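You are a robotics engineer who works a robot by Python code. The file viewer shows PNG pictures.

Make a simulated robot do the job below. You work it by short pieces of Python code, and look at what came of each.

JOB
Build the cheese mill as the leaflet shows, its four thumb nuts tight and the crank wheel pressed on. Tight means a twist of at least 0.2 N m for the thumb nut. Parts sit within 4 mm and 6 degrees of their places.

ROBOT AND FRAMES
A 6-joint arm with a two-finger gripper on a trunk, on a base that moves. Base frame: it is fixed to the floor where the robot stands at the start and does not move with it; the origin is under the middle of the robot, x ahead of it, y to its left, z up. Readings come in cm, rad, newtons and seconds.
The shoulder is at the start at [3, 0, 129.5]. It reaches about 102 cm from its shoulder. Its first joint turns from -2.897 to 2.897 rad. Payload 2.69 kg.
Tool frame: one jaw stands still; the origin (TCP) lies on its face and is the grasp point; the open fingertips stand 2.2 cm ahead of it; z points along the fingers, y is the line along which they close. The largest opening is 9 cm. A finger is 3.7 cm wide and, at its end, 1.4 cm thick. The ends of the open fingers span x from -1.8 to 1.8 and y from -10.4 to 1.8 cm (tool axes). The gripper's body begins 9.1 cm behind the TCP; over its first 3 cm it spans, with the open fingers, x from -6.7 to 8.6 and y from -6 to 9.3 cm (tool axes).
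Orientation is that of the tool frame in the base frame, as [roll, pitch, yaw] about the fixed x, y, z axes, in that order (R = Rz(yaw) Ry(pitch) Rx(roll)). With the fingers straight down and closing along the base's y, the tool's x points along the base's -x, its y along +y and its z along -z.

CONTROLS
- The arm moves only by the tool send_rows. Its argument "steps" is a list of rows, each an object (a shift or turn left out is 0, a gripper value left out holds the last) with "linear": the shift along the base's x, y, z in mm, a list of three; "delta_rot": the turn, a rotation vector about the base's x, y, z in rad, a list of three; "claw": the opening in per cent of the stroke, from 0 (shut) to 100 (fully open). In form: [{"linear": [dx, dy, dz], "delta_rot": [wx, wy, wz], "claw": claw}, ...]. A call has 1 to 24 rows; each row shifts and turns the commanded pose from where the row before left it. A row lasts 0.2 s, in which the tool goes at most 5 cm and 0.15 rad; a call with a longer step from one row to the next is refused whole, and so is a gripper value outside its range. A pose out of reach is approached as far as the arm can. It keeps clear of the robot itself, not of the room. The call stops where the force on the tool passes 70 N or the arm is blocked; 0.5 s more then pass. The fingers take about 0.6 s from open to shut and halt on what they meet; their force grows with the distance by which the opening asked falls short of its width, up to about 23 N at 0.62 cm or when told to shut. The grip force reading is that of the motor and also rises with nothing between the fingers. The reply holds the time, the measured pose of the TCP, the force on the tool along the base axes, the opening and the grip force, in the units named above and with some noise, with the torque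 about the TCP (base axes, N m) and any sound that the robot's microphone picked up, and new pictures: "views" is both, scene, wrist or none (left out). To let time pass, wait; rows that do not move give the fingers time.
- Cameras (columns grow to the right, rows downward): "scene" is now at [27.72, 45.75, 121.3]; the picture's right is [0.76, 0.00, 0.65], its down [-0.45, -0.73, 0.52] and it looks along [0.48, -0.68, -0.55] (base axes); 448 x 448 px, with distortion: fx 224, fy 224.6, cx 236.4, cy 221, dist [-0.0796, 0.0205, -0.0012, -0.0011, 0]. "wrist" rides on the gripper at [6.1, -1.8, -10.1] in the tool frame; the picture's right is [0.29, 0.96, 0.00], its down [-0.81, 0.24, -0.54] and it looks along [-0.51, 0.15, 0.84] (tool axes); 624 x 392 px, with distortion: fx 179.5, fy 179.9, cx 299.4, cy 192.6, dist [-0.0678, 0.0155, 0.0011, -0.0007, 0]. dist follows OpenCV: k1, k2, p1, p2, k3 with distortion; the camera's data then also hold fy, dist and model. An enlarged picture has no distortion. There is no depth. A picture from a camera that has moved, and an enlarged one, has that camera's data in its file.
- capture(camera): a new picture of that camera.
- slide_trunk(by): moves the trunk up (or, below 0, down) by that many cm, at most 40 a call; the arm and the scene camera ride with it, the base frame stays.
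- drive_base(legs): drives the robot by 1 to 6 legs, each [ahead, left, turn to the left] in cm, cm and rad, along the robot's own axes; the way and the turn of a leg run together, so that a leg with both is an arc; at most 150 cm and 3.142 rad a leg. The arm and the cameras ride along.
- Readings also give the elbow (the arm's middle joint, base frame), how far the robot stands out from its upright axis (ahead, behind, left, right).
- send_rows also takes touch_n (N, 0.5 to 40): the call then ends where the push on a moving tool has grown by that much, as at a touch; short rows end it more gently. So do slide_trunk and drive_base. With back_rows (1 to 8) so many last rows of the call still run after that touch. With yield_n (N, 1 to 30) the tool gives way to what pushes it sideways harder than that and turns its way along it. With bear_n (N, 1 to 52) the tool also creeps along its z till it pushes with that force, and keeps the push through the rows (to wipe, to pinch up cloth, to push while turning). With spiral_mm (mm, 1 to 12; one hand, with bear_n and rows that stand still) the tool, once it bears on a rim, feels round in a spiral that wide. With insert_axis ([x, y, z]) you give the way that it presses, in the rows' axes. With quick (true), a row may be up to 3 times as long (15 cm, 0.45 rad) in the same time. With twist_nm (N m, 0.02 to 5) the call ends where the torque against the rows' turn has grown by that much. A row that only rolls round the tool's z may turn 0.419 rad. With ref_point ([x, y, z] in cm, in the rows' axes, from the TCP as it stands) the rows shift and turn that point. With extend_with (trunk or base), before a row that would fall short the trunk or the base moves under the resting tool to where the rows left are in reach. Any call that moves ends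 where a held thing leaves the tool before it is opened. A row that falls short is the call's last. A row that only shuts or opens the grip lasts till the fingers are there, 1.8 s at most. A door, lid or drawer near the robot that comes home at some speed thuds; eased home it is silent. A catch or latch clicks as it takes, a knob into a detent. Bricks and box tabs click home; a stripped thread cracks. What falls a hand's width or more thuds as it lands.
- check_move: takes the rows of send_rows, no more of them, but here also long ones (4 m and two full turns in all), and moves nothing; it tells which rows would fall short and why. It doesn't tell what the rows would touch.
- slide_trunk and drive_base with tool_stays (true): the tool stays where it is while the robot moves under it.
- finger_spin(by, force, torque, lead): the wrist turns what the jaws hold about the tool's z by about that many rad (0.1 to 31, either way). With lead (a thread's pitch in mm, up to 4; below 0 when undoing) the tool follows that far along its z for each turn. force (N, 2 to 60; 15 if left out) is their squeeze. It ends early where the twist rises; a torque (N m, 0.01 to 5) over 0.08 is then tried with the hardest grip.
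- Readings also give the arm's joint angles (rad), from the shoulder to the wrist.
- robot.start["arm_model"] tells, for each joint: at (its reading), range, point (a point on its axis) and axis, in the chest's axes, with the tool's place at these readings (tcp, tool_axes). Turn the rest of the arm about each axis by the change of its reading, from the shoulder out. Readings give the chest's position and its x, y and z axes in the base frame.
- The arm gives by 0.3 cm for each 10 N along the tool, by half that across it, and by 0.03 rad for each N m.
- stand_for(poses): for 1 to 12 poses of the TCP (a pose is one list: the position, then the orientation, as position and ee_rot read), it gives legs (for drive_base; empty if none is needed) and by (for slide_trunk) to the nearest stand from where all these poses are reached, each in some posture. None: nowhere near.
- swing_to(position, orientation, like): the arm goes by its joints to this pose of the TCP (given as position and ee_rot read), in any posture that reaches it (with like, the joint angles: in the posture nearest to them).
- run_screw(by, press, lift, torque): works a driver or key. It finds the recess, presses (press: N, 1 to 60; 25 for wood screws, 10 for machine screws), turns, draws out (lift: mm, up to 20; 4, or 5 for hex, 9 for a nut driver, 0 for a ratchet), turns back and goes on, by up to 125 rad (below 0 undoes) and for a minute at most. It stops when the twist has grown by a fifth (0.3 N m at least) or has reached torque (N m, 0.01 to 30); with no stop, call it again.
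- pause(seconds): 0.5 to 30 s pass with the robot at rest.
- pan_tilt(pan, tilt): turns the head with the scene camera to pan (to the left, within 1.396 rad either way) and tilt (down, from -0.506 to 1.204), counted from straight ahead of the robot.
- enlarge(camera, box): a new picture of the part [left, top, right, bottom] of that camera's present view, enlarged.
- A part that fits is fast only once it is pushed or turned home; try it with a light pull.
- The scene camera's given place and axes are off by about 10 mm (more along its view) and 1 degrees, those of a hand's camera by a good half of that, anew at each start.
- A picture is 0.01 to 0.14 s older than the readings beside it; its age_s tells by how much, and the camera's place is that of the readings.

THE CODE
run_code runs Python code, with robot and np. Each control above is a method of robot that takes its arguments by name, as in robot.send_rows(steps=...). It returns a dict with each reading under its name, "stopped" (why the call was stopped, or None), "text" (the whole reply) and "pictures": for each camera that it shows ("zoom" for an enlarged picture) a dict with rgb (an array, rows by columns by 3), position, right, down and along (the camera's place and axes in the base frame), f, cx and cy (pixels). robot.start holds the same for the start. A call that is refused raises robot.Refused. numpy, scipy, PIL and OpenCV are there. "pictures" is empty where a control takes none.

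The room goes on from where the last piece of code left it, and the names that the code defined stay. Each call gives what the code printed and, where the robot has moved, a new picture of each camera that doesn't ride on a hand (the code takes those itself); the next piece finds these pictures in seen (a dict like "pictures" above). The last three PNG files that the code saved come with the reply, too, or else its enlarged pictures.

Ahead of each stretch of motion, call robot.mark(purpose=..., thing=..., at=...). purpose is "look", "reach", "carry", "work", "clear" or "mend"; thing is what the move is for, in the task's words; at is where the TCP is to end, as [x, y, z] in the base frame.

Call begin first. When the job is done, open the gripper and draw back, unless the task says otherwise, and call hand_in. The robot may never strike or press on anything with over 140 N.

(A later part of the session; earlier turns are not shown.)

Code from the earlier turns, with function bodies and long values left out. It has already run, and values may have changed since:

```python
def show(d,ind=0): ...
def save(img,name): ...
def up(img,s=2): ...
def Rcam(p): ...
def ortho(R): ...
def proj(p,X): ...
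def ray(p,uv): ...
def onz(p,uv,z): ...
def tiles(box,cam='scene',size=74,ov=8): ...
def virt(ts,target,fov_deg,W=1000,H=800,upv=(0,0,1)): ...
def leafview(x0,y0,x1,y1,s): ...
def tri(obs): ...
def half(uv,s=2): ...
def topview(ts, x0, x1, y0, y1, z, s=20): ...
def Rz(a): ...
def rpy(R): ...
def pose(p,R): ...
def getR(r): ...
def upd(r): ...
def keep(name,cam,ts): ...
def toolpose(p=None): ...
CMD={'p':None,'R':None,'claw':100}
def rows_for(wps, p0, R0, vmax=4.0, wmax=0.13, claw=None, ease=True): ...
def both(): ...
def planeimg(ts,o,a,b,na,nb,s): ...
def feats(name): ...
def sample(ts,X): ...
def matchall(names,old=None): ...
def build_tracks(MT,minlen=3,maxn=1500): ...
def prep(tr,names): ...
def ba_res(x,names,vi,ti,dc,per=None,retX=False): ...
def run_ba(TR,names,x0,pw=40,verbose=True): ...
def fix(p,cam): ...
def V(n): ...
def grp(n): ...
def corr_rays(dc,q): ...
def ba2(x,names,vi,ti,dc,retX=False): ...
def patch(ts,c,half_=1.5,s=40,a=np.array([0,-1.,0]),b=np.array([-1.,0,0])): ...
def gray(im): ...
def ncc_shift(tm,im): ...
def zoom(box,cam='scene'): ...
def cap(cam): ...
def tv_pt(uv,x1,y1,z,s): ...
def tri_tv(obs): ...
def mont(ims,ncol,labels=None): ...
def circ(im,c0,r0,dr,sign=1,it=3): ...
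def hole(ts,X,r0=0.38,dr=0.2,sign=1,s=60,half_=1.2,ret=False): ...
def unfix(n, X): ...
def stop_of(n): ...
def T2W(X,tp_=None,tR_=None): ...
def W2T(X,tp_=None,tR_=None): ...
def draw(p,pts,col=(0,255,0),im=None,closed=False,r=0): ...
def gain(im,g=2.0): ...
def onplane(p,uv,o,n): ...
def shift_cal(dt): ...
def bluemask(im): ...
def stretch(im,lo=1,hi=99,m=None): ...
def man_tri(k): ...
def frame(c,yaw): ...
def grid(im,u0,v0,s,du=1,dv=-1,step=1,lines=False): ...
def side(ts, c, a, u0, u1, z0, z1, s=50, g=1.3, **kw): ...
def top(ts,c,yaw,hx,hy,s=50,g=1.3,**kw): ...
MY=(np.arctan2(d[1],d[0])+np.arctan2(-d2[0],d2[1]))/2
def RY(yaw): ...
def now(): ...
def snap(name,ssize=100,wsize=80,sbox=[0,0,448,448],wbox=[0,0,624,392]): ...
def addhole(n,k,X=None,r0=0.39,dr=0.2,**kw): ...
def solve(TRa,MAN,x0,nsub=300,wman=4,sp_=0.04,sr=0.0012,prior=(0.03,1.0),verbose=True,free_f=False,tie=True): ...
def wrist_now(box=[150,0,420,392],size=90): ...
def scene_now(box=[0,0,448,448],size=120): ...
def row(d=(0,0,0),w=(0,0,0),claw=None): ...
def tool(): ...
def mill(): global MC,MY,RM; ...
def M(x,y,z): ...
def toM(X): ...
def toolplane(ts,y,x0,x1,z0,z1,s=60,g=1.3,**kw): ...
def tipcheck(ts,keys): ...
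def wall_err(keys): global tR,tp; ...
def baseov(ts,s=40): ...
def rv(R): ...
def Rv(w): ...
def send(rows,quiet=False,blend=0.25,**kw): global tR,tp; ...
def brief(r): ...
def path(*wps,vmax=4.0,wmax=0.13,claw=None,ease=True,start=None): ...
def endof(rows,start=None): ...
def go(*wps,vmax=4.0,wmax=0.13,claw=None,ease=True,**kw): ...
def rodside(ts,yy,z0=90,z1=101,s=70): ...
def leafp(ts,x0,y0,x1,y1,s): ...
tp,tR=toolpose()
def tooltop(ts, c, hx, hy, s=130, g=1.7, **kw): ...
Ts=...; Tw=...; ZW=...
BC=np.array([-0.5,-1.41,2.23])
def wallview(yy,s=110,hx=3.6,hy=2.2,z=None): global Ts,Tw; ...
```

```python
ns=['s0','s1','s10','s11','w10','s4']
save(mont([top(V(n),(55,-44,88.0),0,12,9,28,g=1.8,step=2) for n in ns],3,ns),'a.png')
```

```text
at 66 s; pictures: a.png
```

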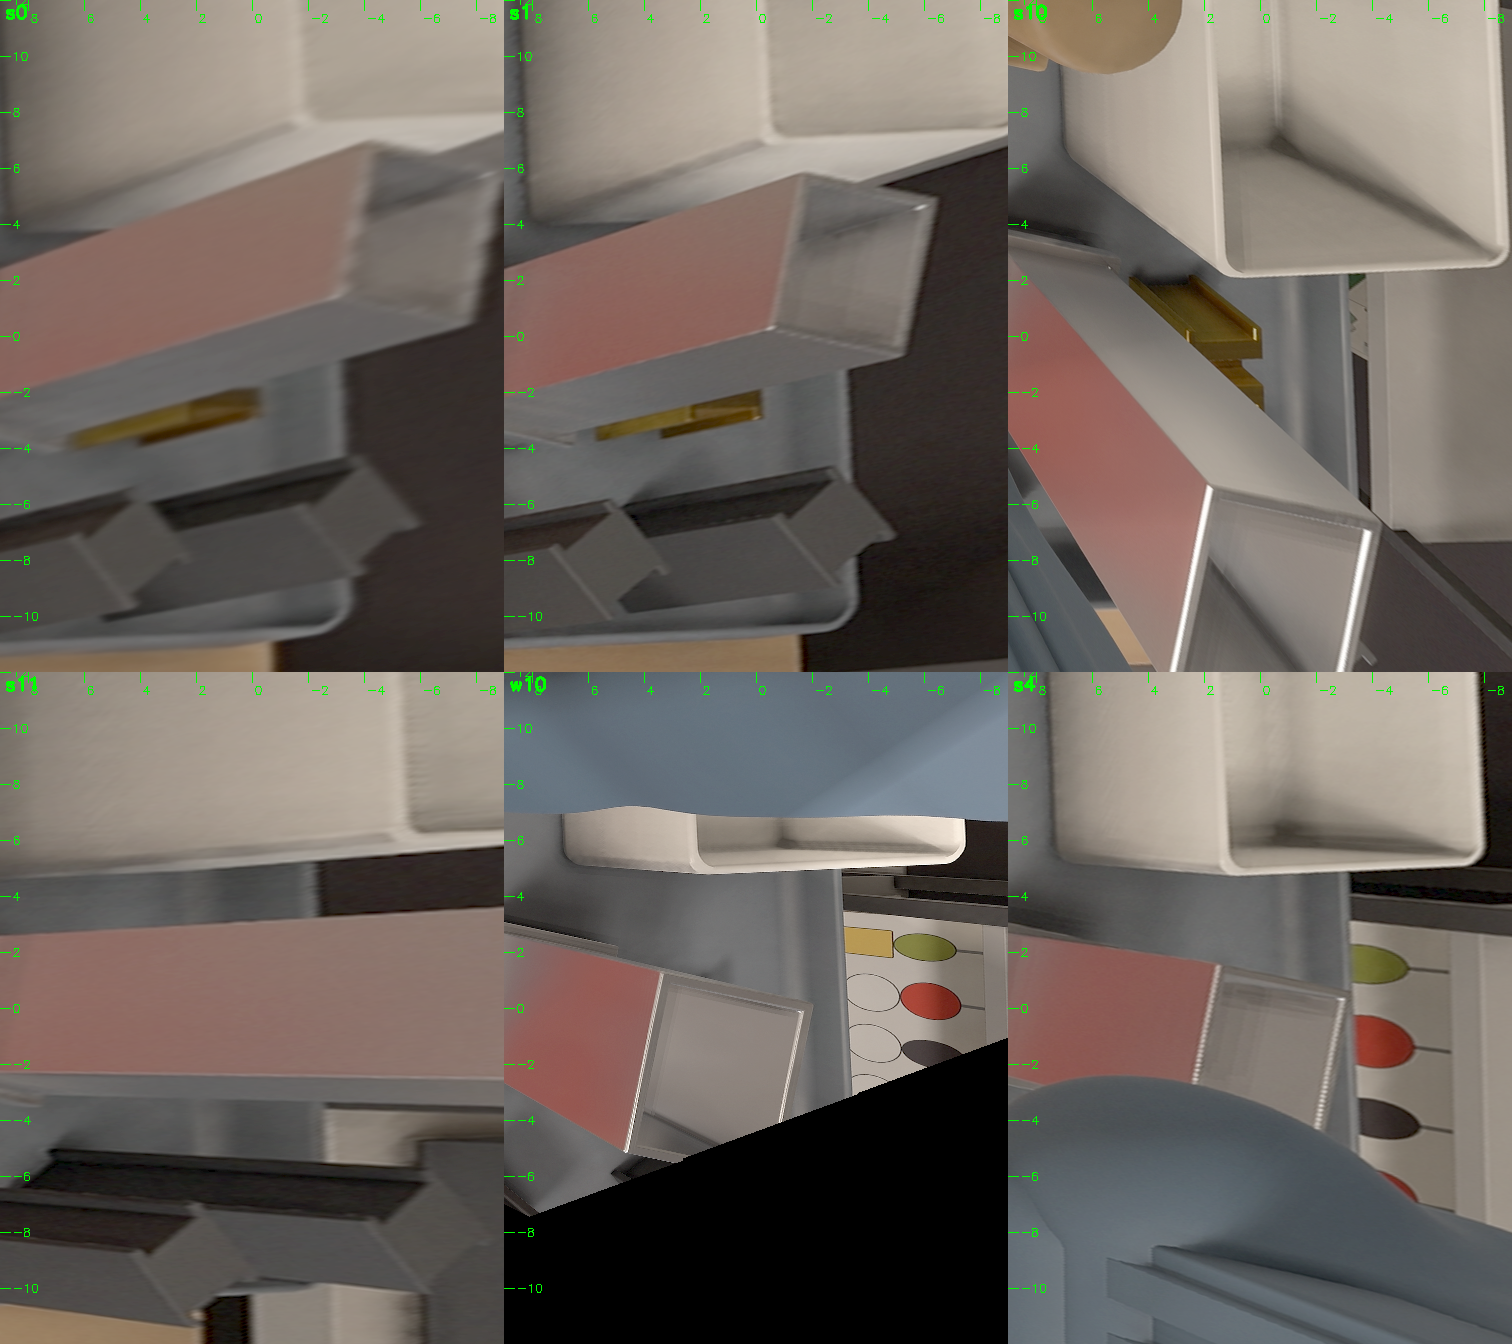

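```python
def release_up(z,claw,dy=0.3,thing='',extra=()):
    robot.mark(purpose='clear',thing=thing,at=[float(CMD['p'][0]),float(CMD['p'][1]),z])
    rows=[row(claw=claw),row(CMD['R'][:,1]*dy+[0,0,0.3])]
    p,_=endof(rows)
    rows+=path(((p[0],p[1],z),None),vmax=3.5,start=endof(rows))
    return send(rows)
r=release_up(104.3,38,thing='first brass bearing')
Ts,Tw=snap('12'); save(np.hstack([side(Tw,M(0,4.2,0),RM[:,0],-6,6,92,101,50,g=1.5),side(Ts,M(0,6.8,0),RM[:,0],-6,6,92,101,50,g=1.5)]),'a.png')
robot.mark(purpose='reach',thing='second brass bearing',at=[53.7,-41.2,88.7])
r=go((M(-0.3,-8,105),None),((53.3,-36,100),RY(0.035)),((53.7,-41.2,98.5),None),((53.7,-41.2,96),None),vmax=4.4)
Ts,Tw=snap('13'); both()
save(np.hstack([top(Tw,(53.7,-42,88.0),0,7,7,55,g=1.7),top(Ts,(53.7,-42,88.0),0,7,7,55,g=1.7)]),'b.png')
```

```text
t 67.7 F [-0.5, 0.3, -0.9] T [-0.02, 0.0, 0.0] w 3.44 gf 0.0 q [-0.852, 0.813, 0.0, 1.632, 0.0, 0.696, 0.785]
   tool [ 49.331  29.676 104.135] rv [-0.001  0.001  0.067] err [-0.104 -0.062 -0.124] [-0.  0.  0.]
t 72.5 F [0.4, -0.5, 0.7] T [-0.01, 0.02, 0.03] w 3.44 gf 0.0 q [0.538, 0.853, 0.0, 1.908, -0.009, 0.38, -0.562]
   tool [ 53.709 -41.302  95.845] rv [-0.     0.004  0.032] err [ 0.007 -0.076 -0.116] [-0.     0.003 -0.002]
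at 72 s; pictures: scene, a.png, both.png, b.png
```

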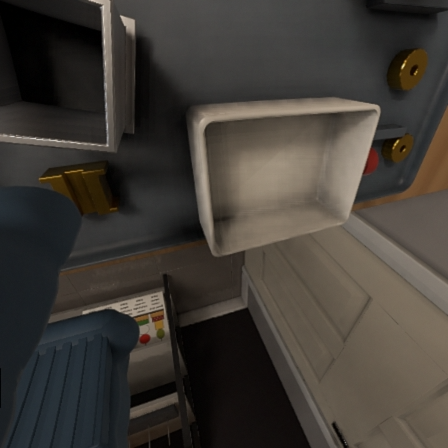

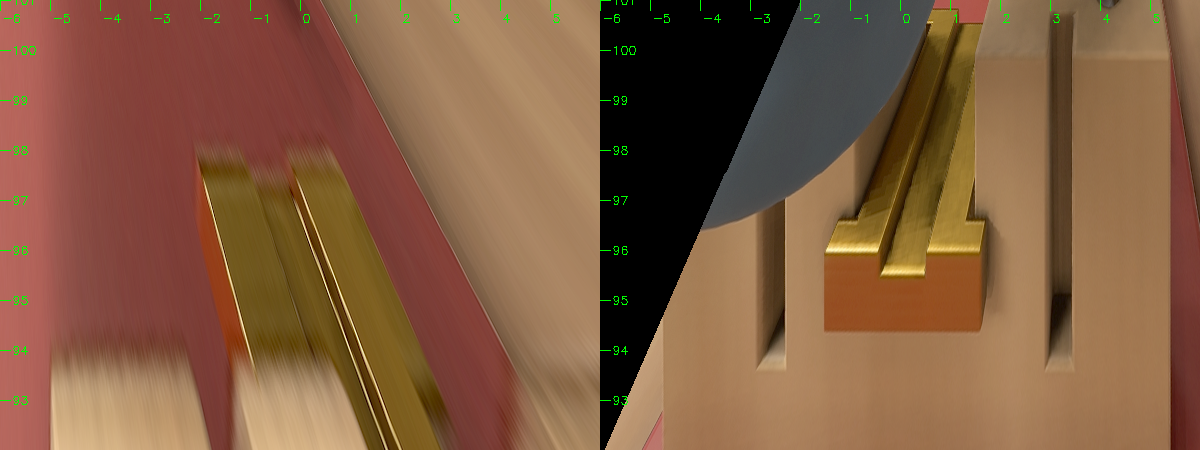

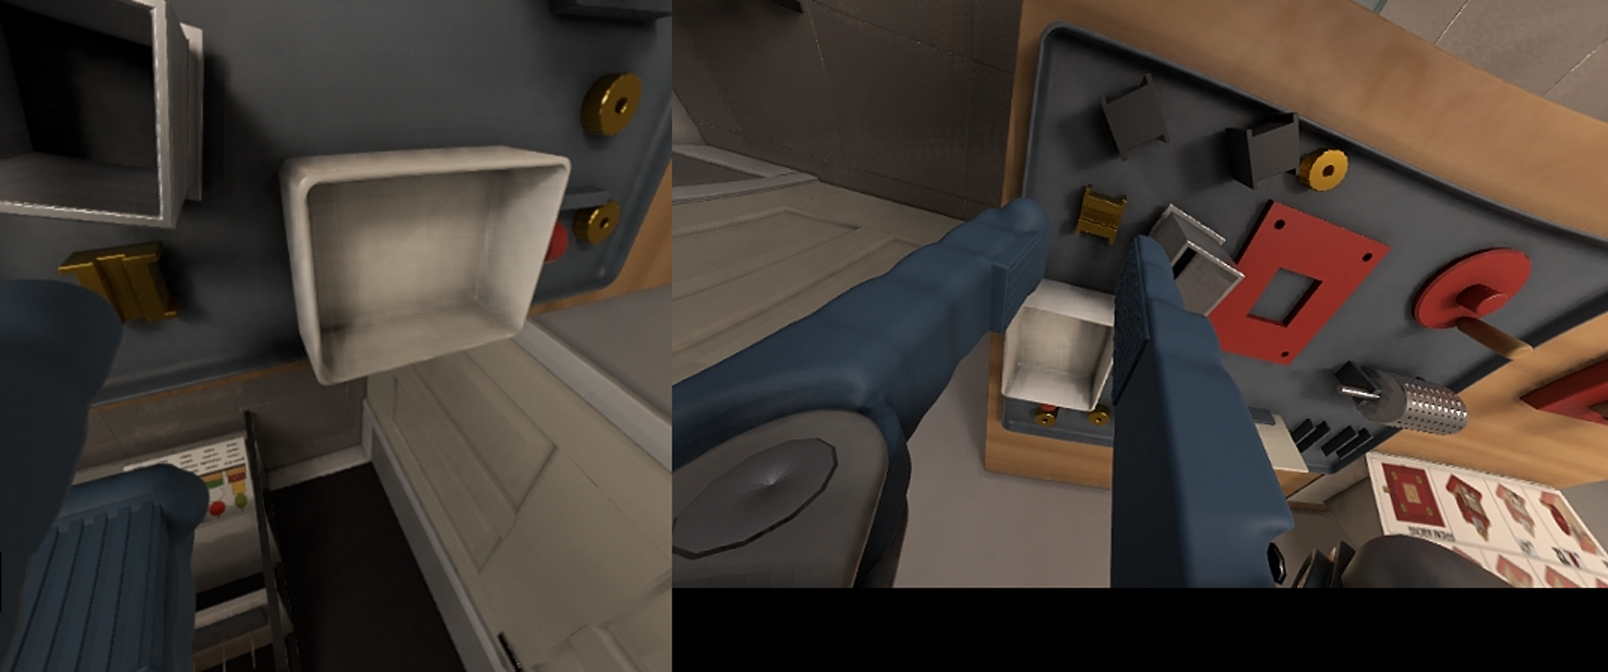

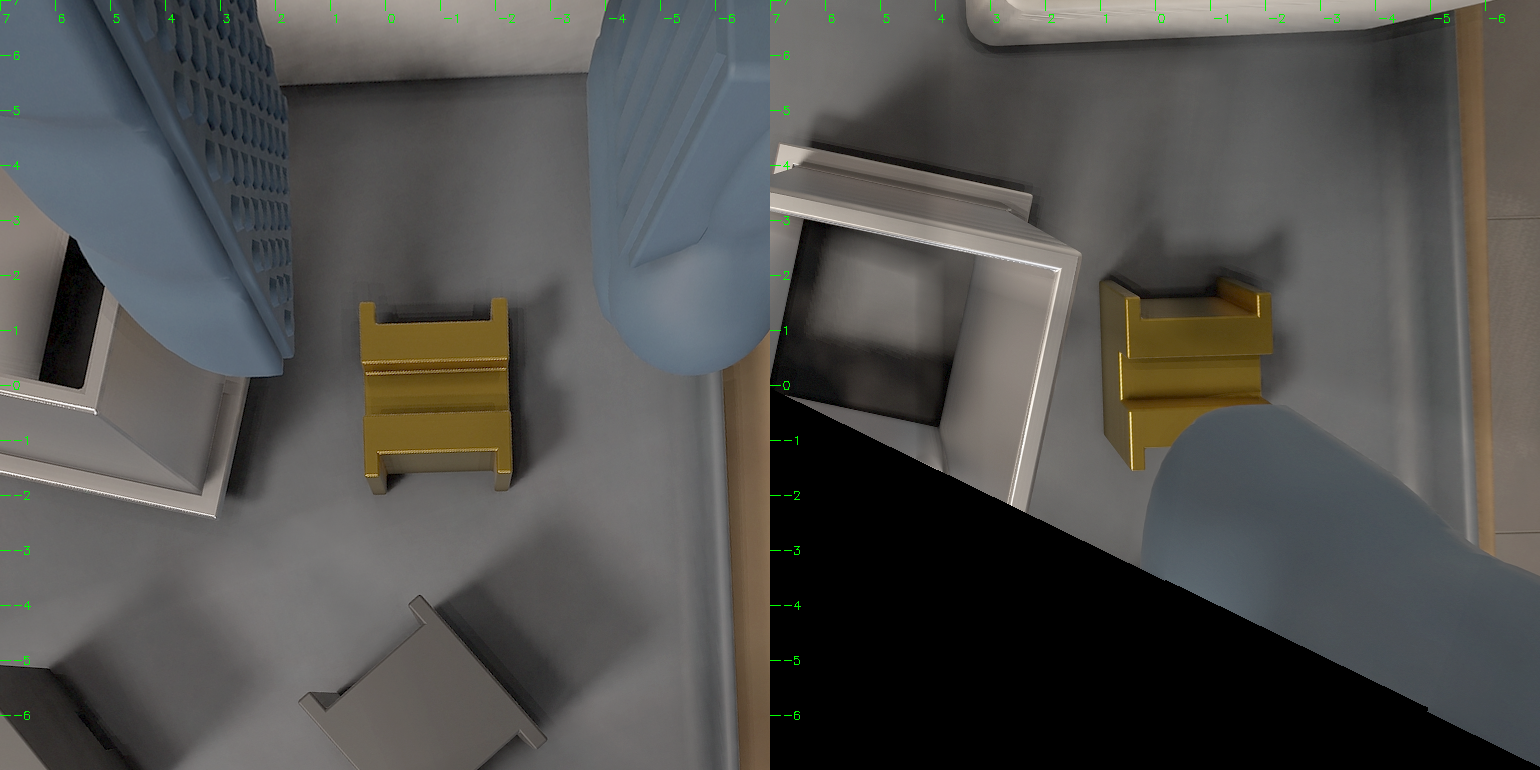

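```python
bc2=np.array([53.72,-42.92,87.8]); by=0.033
a=bc2+Rz(by)@[-0.5,1.52,0]; b=bc2+Rz(by)@[-0.5,1.42,0]
rows=path(((a[0],a[1],94.8),RY(by)),((a[0],a[1],91),None),((b[0],b[1],89.2),None),vmax=1.0,ease=False,claw=37)+[row((0,0,-0.25))]*5
r=send(rows,touch_n=3.5)
print((tp-bc2)@Rz(by))
if tp[2]<88.8:
    r=send([row(Rz(by)@[0,-0.06,0.06],claw=32),row(claw=0),row()])
Tw=wrist_now([200,80,380,260]); both()
save(tooltop(Tw,(0,-1.5,0.62),2.5,2.5,step=0.5),'a.png')
```

```text
t 75.7 F [-0.3, -0.5, 1.9] T [-0.01, -0.01, 0.02] w 3.39 gf 0.0 q [0.55, 0.976, 0.0, 1.874, 0.007, 0.288, -0.588]
   >> stopped in row 7: the force on the tool changed by as much as was asked; the commanded pose now lies on the row's line, as far along as the tool got
   tool [ 53.205 -41.534  90.094] rv [ 0.001 -0.004  0.033] err [ 0.033 -0.066  0.004] [ 0.001 -0.004 -0.   ]
[-0.469  1.402  2.294]
at 76 s; pictures: scene, both.png, a.png
```

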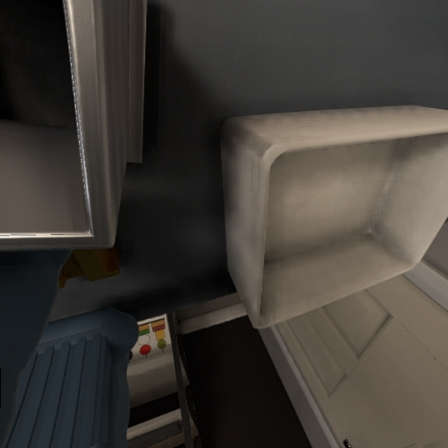

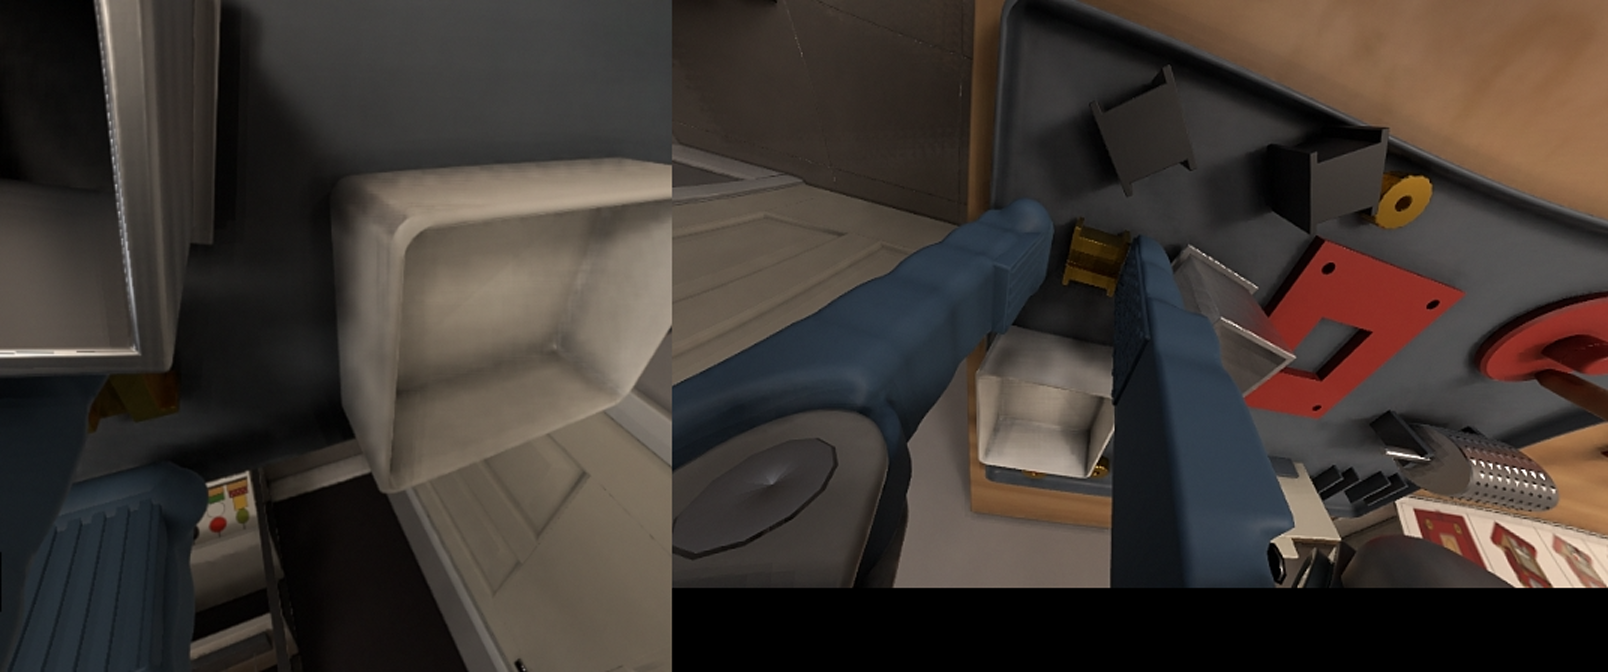

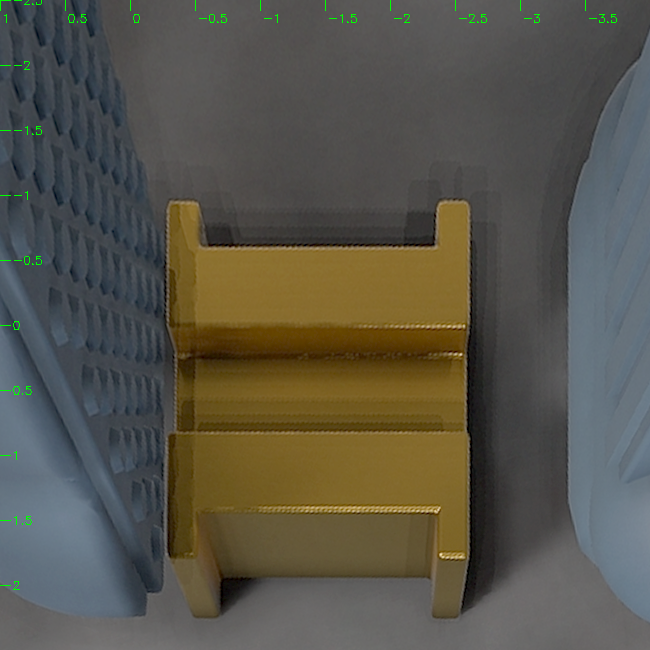

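```python
robot.mark(purpose='mend',thing='second brass bearing',at=[53.2,-41.35,88.65])
r=send([row((0,0.1,0.18)),row((0,0.12,0))],quiet=True); print((tp-bc2)@Rz(by))
r=send([row((0,0,-0.5))]*2+[row((0,0,-0.25))]*5,touch_n=3.5)
print((tp-bc2)@Rz(by))
if tp[2]<88.8:
    dy=((tp-bc2)@Rz(by))[1]-1.42
    robot.mark(purpose='reach',thing='second brass bearing',at=[53.2,-41.5,88.65])
    r=send([row(Rz(by)@[0,-dy,0.06],claw=32),row(claw=0),row()])
Tw=wrist_now([200,80,380,260]); both()
save(tooltop(Tw,(0,-1.5,0.62),2.5,2.5,step=0.5),'a.png')
```

```text
[-0.53   1.556  2.44 ]
t 78.1 F [0.9, -0.8, 1.5] T [-0.02, 0.01, -0.01] w 3.39 gf 0.2 q [0.546, 1.011, 0.0, 1.864, 0.007, 0.264, -0.585]
   >> stopped in row 7: the force on the tool changed by as much as was asked; the commanded pose now lies on the row's line, as far along as the tool got
   tool [ 53.263 -41.347  88.652] rv [ 0.002 -0.003  0.034] err [ 0.099 -0.066  0.   ] [ 0.002 -0.002  0.001]
[-0.405  1.587  0.852]
t 79.0 F [-0.6, -0.3, -0.3] T [-0.02, -0.01, 0.0] w 2.66 gf 23.2 q [0.55, 1.011, 0.0, 1.859, 0.009, 0.269, -0.59]
   >> mean force: [-0.18, 0.0, 0.18]
   tool [ 53.299 -41.621  88.509] rv [ 0.003 -0.002  0.033] err [ 0.098 -0.13  -0.152] [ 0.002 -0.001  0.   ]
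at 79 s; pictures: scene, both.png, a.png
```

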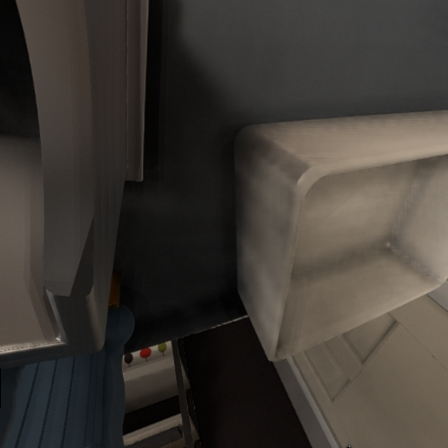

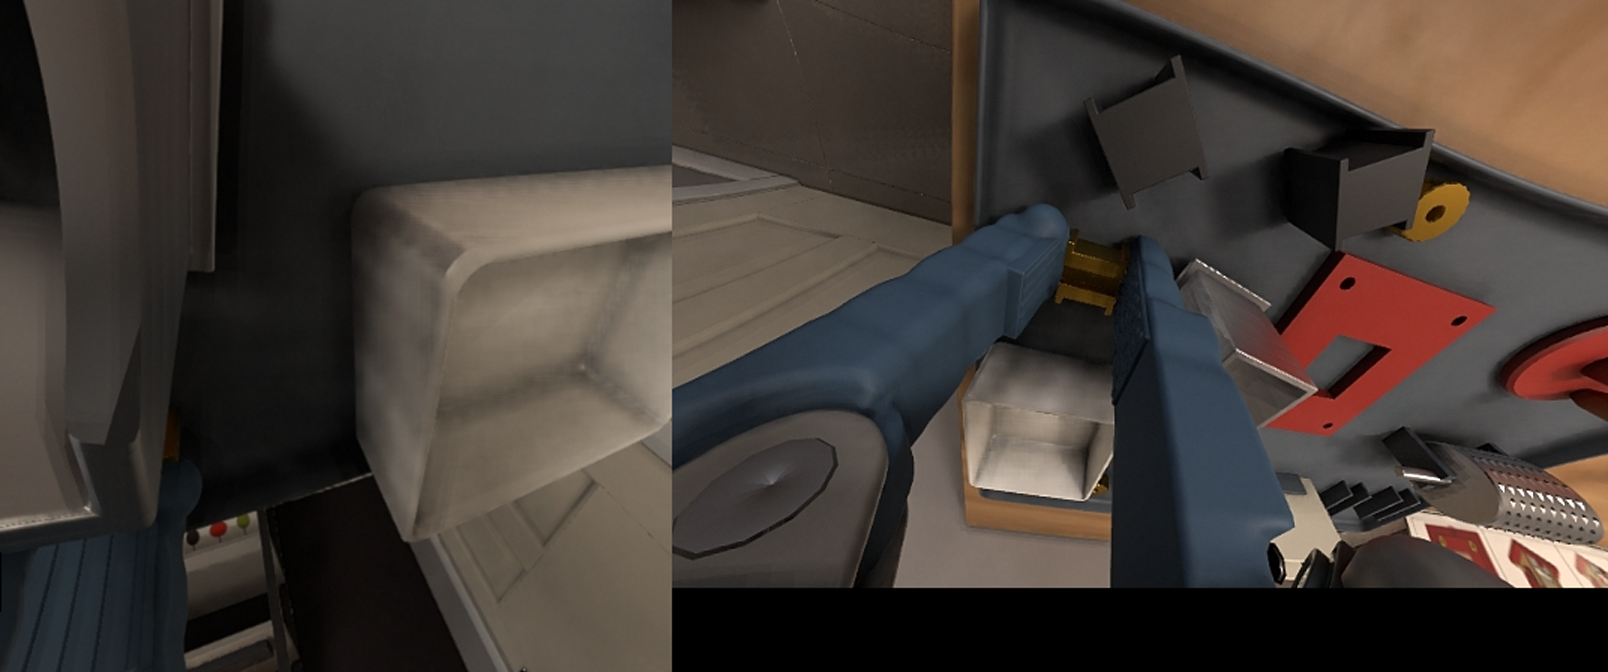

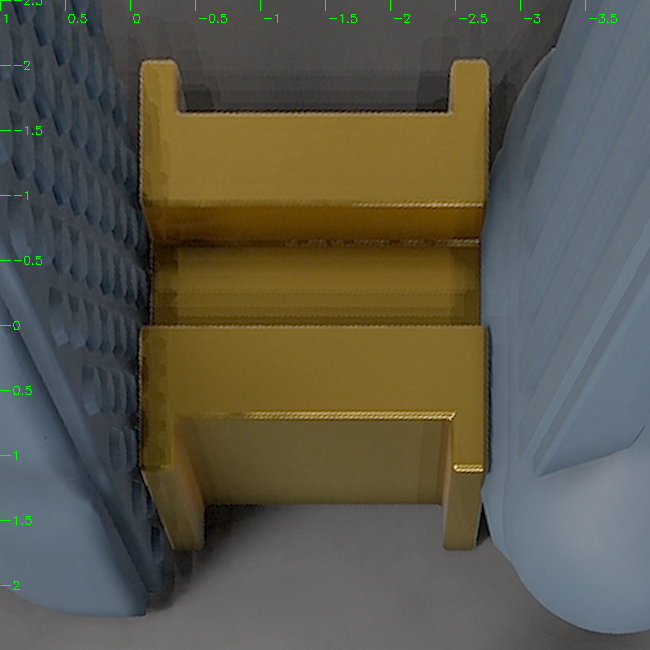

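```python
BC=np.array([-0.47,-1.415,2.23]); ZW=99.15
robot.mark(purpose='carry',thing='second brass bearing',at=M(-0.47,-4.09,96.5).tolist())
r=go((CMD['p']+[0,-0.15,3],None),(CMD['p']+[0,-0.2,7.5],None),((53,-34,99.5),None),(M(-0.4,-11,104),RY(MY)),(M(-0.45,-4.6,104.2),None),(M(-0.45,-4.09,103.3),None),vmax=4.0,quiet=True)
r=go((M(-0.45,-4.09,101.75),None),vmax=0.6)
print(toM(T2W(BC))); wallview(-5.5)
```

```text
t 85.1 F [-0.7, 0.0, -0.4] T [0.0, 0.0, 0.01] w 2.66 gf 22.8 q [-0.696, 0.745, 0.0, 1.885, -0.002, 0.513, 0.632]
   tool [ 50.105  18.517 101.7  ] rv [-0.004  0.002  0.068] err [-0.066  0.025 -0.038] [-0.003  0.001  0.001]
[-0.07  -5.475 99.475]
at 85 s; pictures: scene, b.png
```

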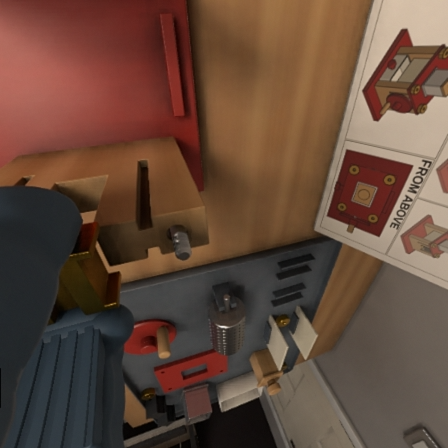

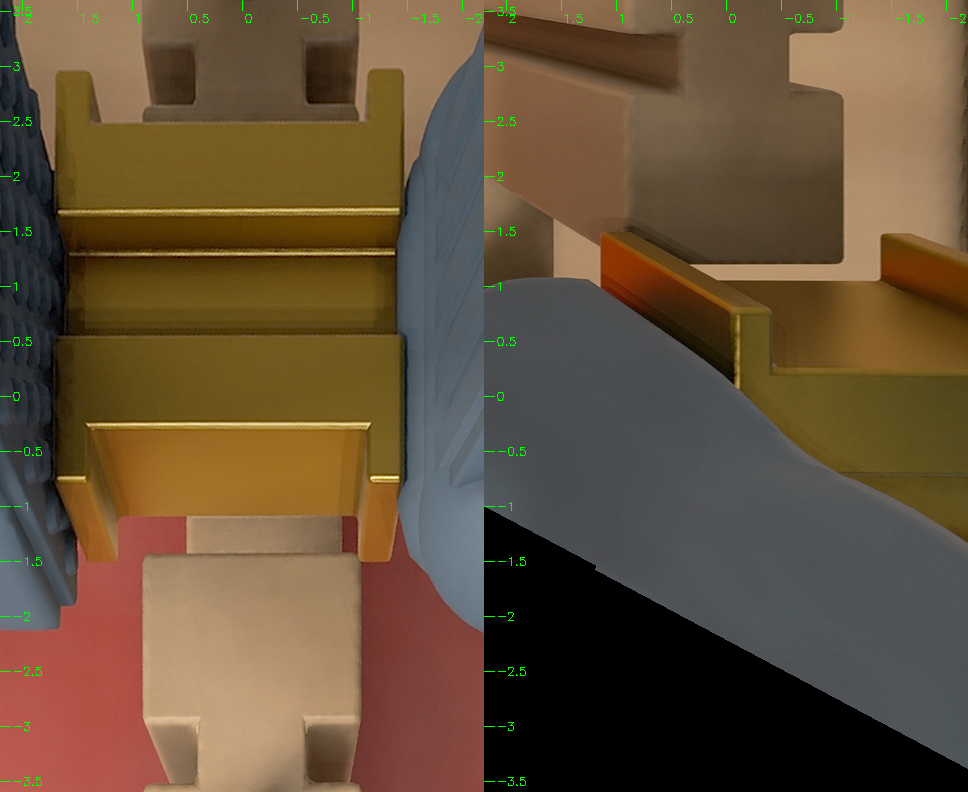

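```python
ZW=99.08
r=send([row(RM@[-0.0,-0.08,-0.22]),row()])
print(toM(T2W(BC))); wallview(-5.5)
```

```text
t 85.8 F [0.0, -1.2, -0.2] T [0.03, 0.0, 0.02] w 2.66 gf 23.1 q [-0.698, 0.749, 0.0, 1.888, -0.002, 0.508, 0.632]
   tool [ 50.046  18.431 101.551] rv [-0.003  0.002  0.067] err [-0.099  0.014  0.025] [-0.001  0.001 -0.001]
[-0.138 -5.554 99.324]
at 86 s; pictures: scene, b.png
```

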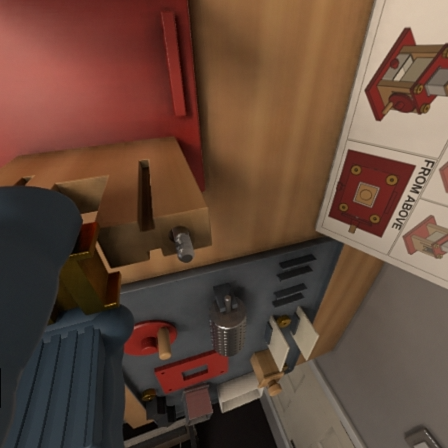

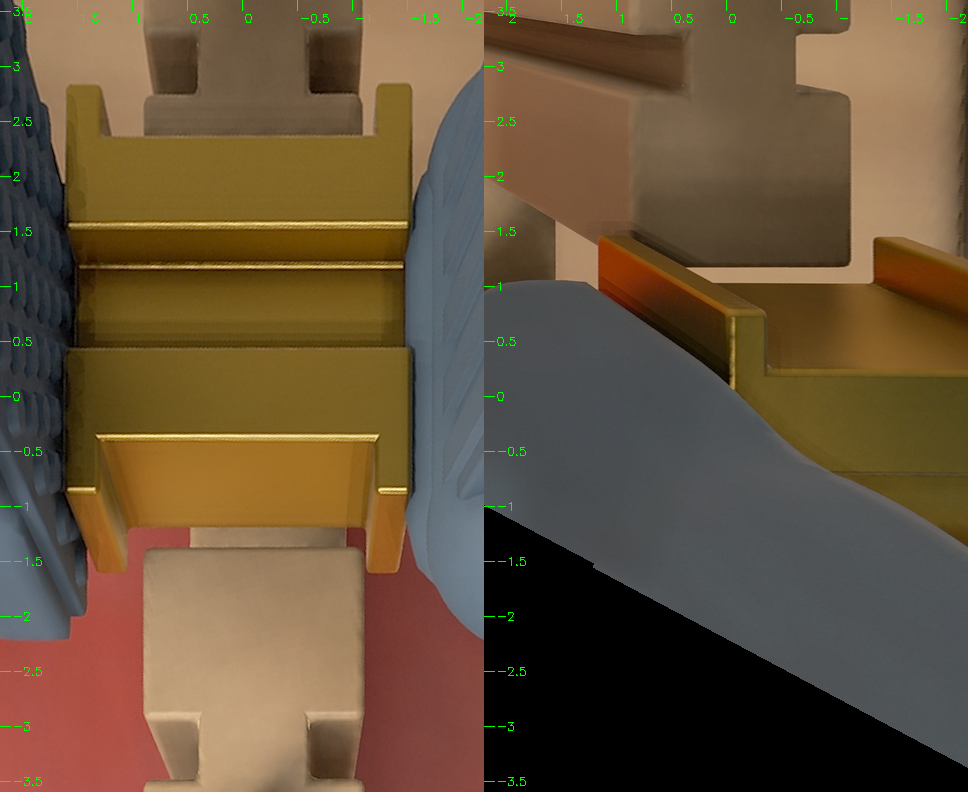

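```python
r=send([row(RM@[0,-0.04,-0.2]),row((0,0,-0.3)),row((0,0,-0.3))]+[row((0,0,-0.8))]*5+[row((0,0,-0.3))]*4,touch_n=6)
print(toM(T2W(BC))); both()
```

```text
t 89.2 F [-0.4, 1.0, 1.6] T [0.03, -0.05, 0.03] w 2.66 gf 22.0 q [-0.695, 0.855, 0.0, 1.866, -0.003, 0.421, 0.632]
   >> stopped in row 11: the force on the tool changed by as much as was asked; the commanded pose now lies on the row's line, as far along as the tool got
   tool [50.312 18.414 96.507] rv [-0.003 -0.     0.067] err [0.165 0.038 0.   ] [-0.001 -0.002 -0.001]
[ 0.132 -5.589 94.281]
at 89 s; pictures: scene, both.png
```

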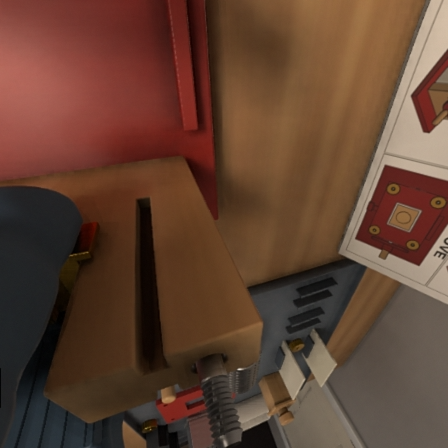

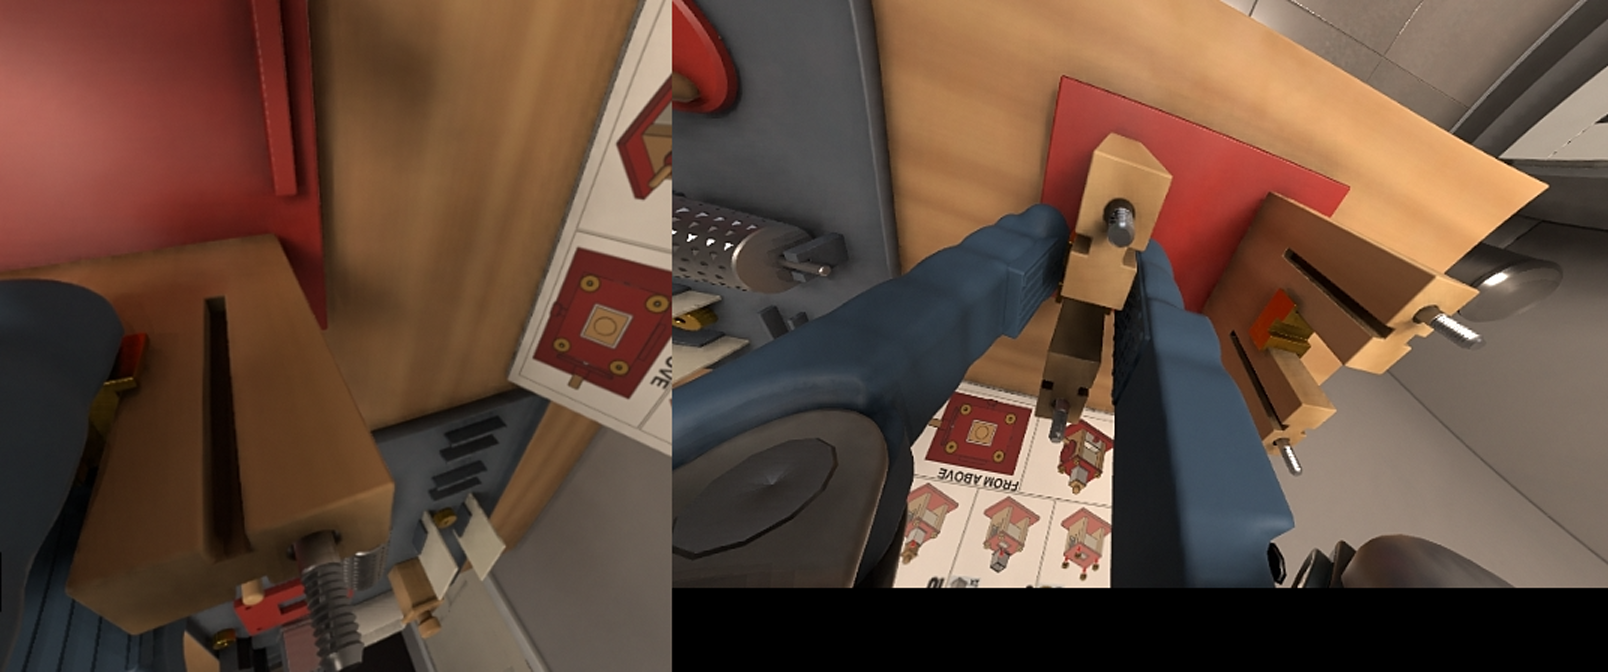

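```python
ns=['s4','w4','w9','s11']
save(mont([top(V(n),(60,-10,89.6),0.04,4,10,45,g=1.4) for n in ns],2,ns),'a.png')
```

```text
at 89 s; pictures: a.png
```

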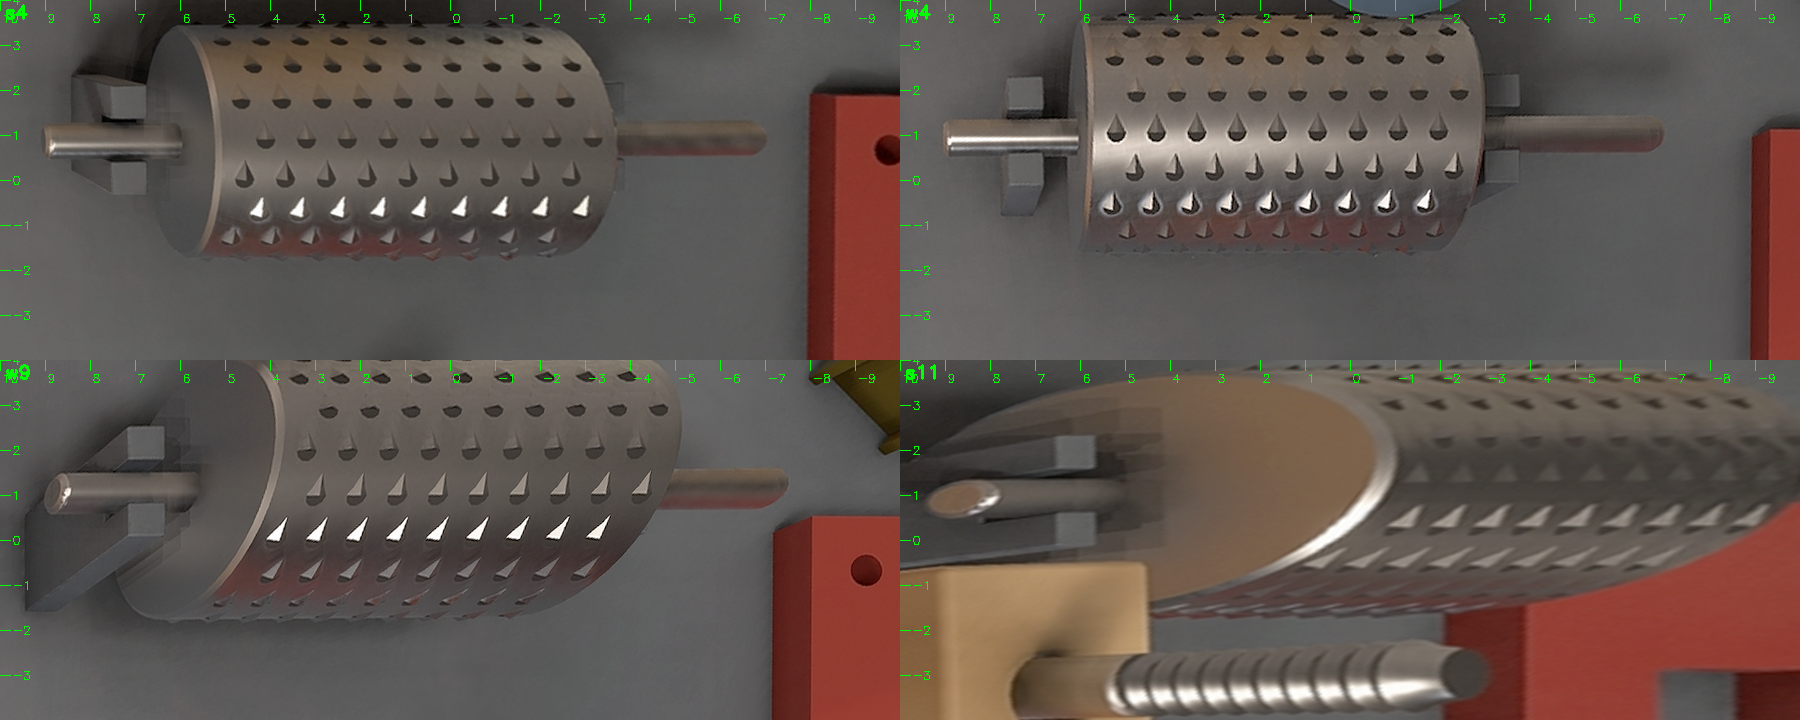

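```python
r=release_up(104.0,38,thing='second brass bearing')
Ts,Tw=snap('14'); save(side(Ts,M(0,-4.2,0),RM[:,0],-6,6,92,101,50,g=1.5),'a.png')
dyaw=0.04; dc_=np.array([60,-10,89.7])+Rz(dyaw)@[0.93,2.05,0]; print(dc_)
gd=dc_+Rz(dyaw)@[-3.0,0,0]
robot.mark(purpose='reach',thing='drum',at=[gd[0],gd[1],89.2])
r=go((M(1,-9,105),RY(0.4)),((gd[0]-0.5,gd[1]+2,101),RY(dyaw+np.pi/2)),((gd[0],gd[1],98.5),None),((gd[0],gd[1],96),None),vmax=3.5,wmax=0.14,claw=72)
Ts,Tw=snap('15'); both()
save(np.vstack([top(Tw,dc_,dyaw,4,10,55,g=1.4),top(Ts,dc_,dyaw,4,10,55,g=1.4)]),'b.png')
```

```text
t 91.3 F [-0.4, 0.3, -0.3] T [-0.01, 0.0, 0.02] w 3.42 gf 0.1 q [-0.698, 0.703, 0.0, 1.888, -0.003, 0.552, 0.634]
   tool [ 50.032  18.596 103.875] rv [-0.003 -0.     0.066] err [-0.071 -0.06  -0.093] [-0.001 -0.001 -0.001]
[60.847 -7.914 89.7  ]
t 94.6 F [-0.2, -0.1, 0.3] T [0.02, -0.02, 0.01] w 6.43 gf 0.1 q [-0.147, 0.819, 0.0, 1.993, 0.002, 0.33, -1.464]
   tool [57.932 -7.936 96.114] rv [0.006 0.003 1.61 ] err [0.062 0.074 0.086] [ 0.002  0.004 -0.   ]
at 95 s; pictures: scene, a.png, both.png, b.png
```

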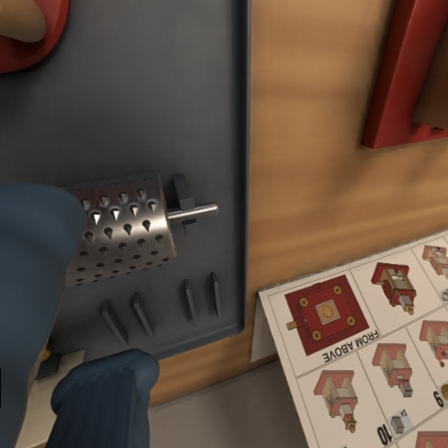

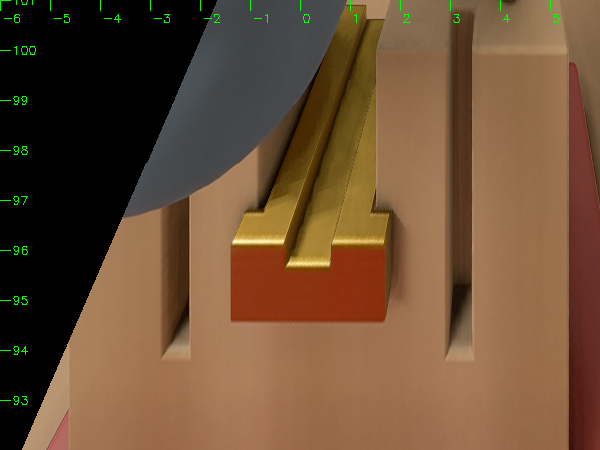

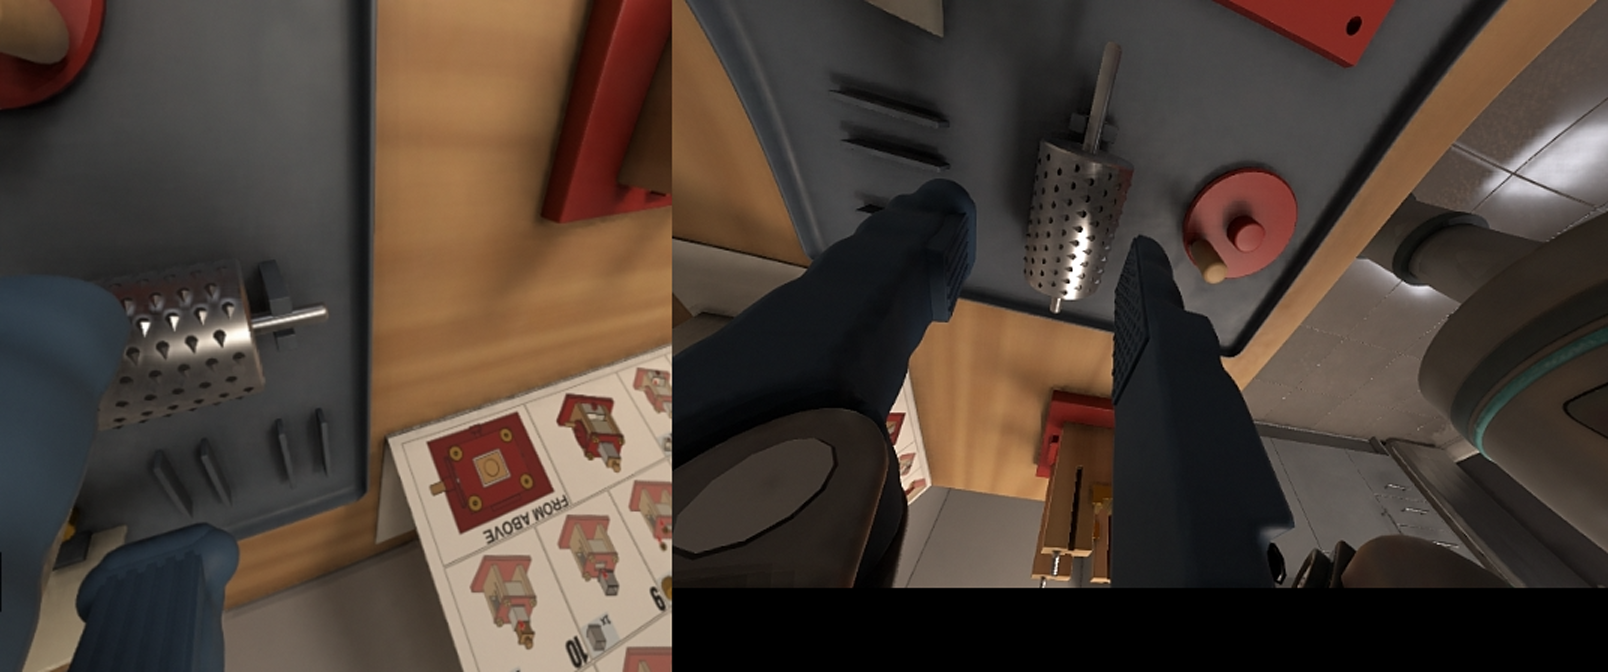

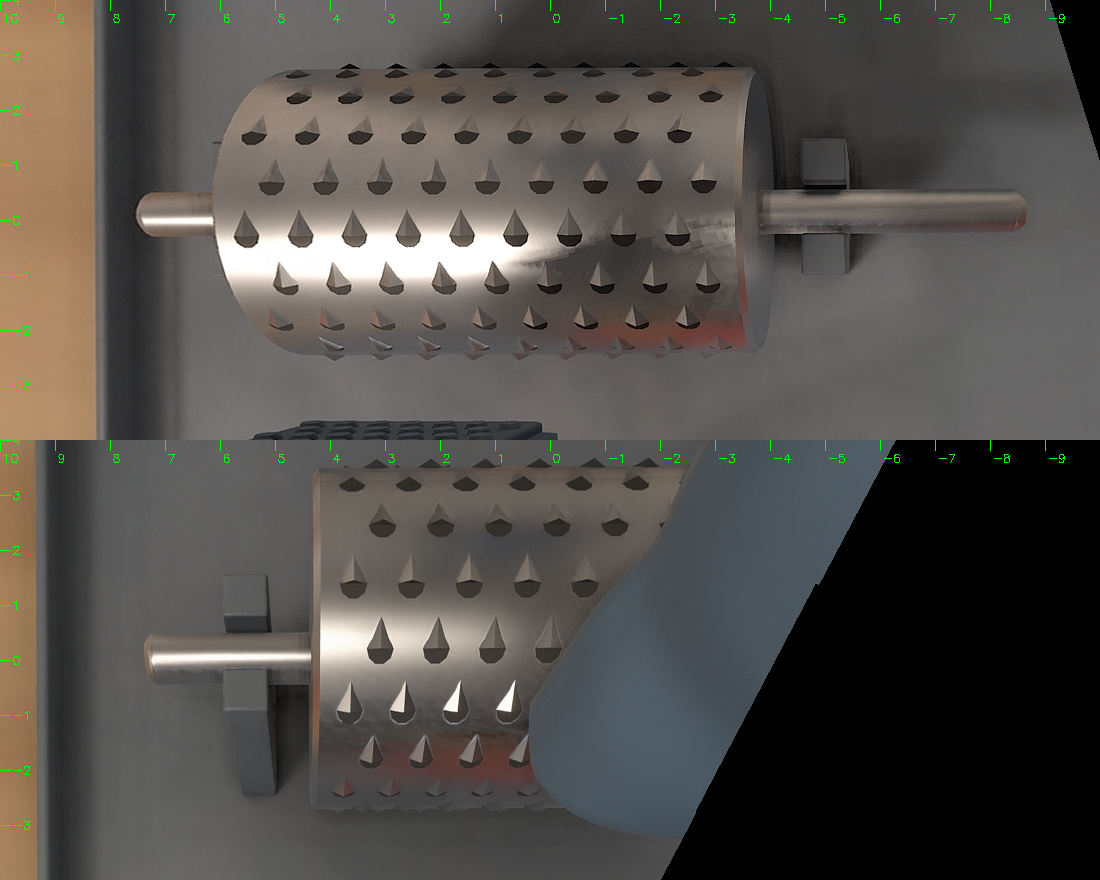

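```python
dc2=dc_+Rz(dyaw)@[0.15,0.28,-0.15]; RDr=RY(dyaw+np.pi/2+0.003)
a=dc2+Rz(dyaw)@[-3.05,0,0]; b=dc2+Rz(dyaw)@[-2.72,0,0]
rows=path(((a[0],a[1],94.5),RDr),((a[0],a[1],90.3),None),((b[0],b[1],89.1),None),vmax=1.8)
r=send(rows+[row(claw=58),row(claw=0),row()])
Tw=wrist_now([150,0,420,330]); Ts=scene_now(); both()
save(np.hstack([tooltop(Tw,(1,-2.6,-0.45),9,4,55,g=1.4),tooltop(Ts,(1,-2.6,-0.45),9,4,55,g=1.4)]),'a.png')
```

```text
t 97.1 F [0.3, -0.6, 2.4] T [-0.03, -0.09, -0.09] w 5.11 gf 22.9 q [-0.152, 0.984, 0.0, 1.922, -0.007, 0.232, -1.457]
   >> mean force: [0.17, -0.38, 0.49]
   tool [58.391 -7.689 89.012] rv [0.001 0.001 1.617] err [ 0.092  0.036 -0.066] [0.    0.001 0.002]
at 97 s; pictures: scene, both.png, a.png
```

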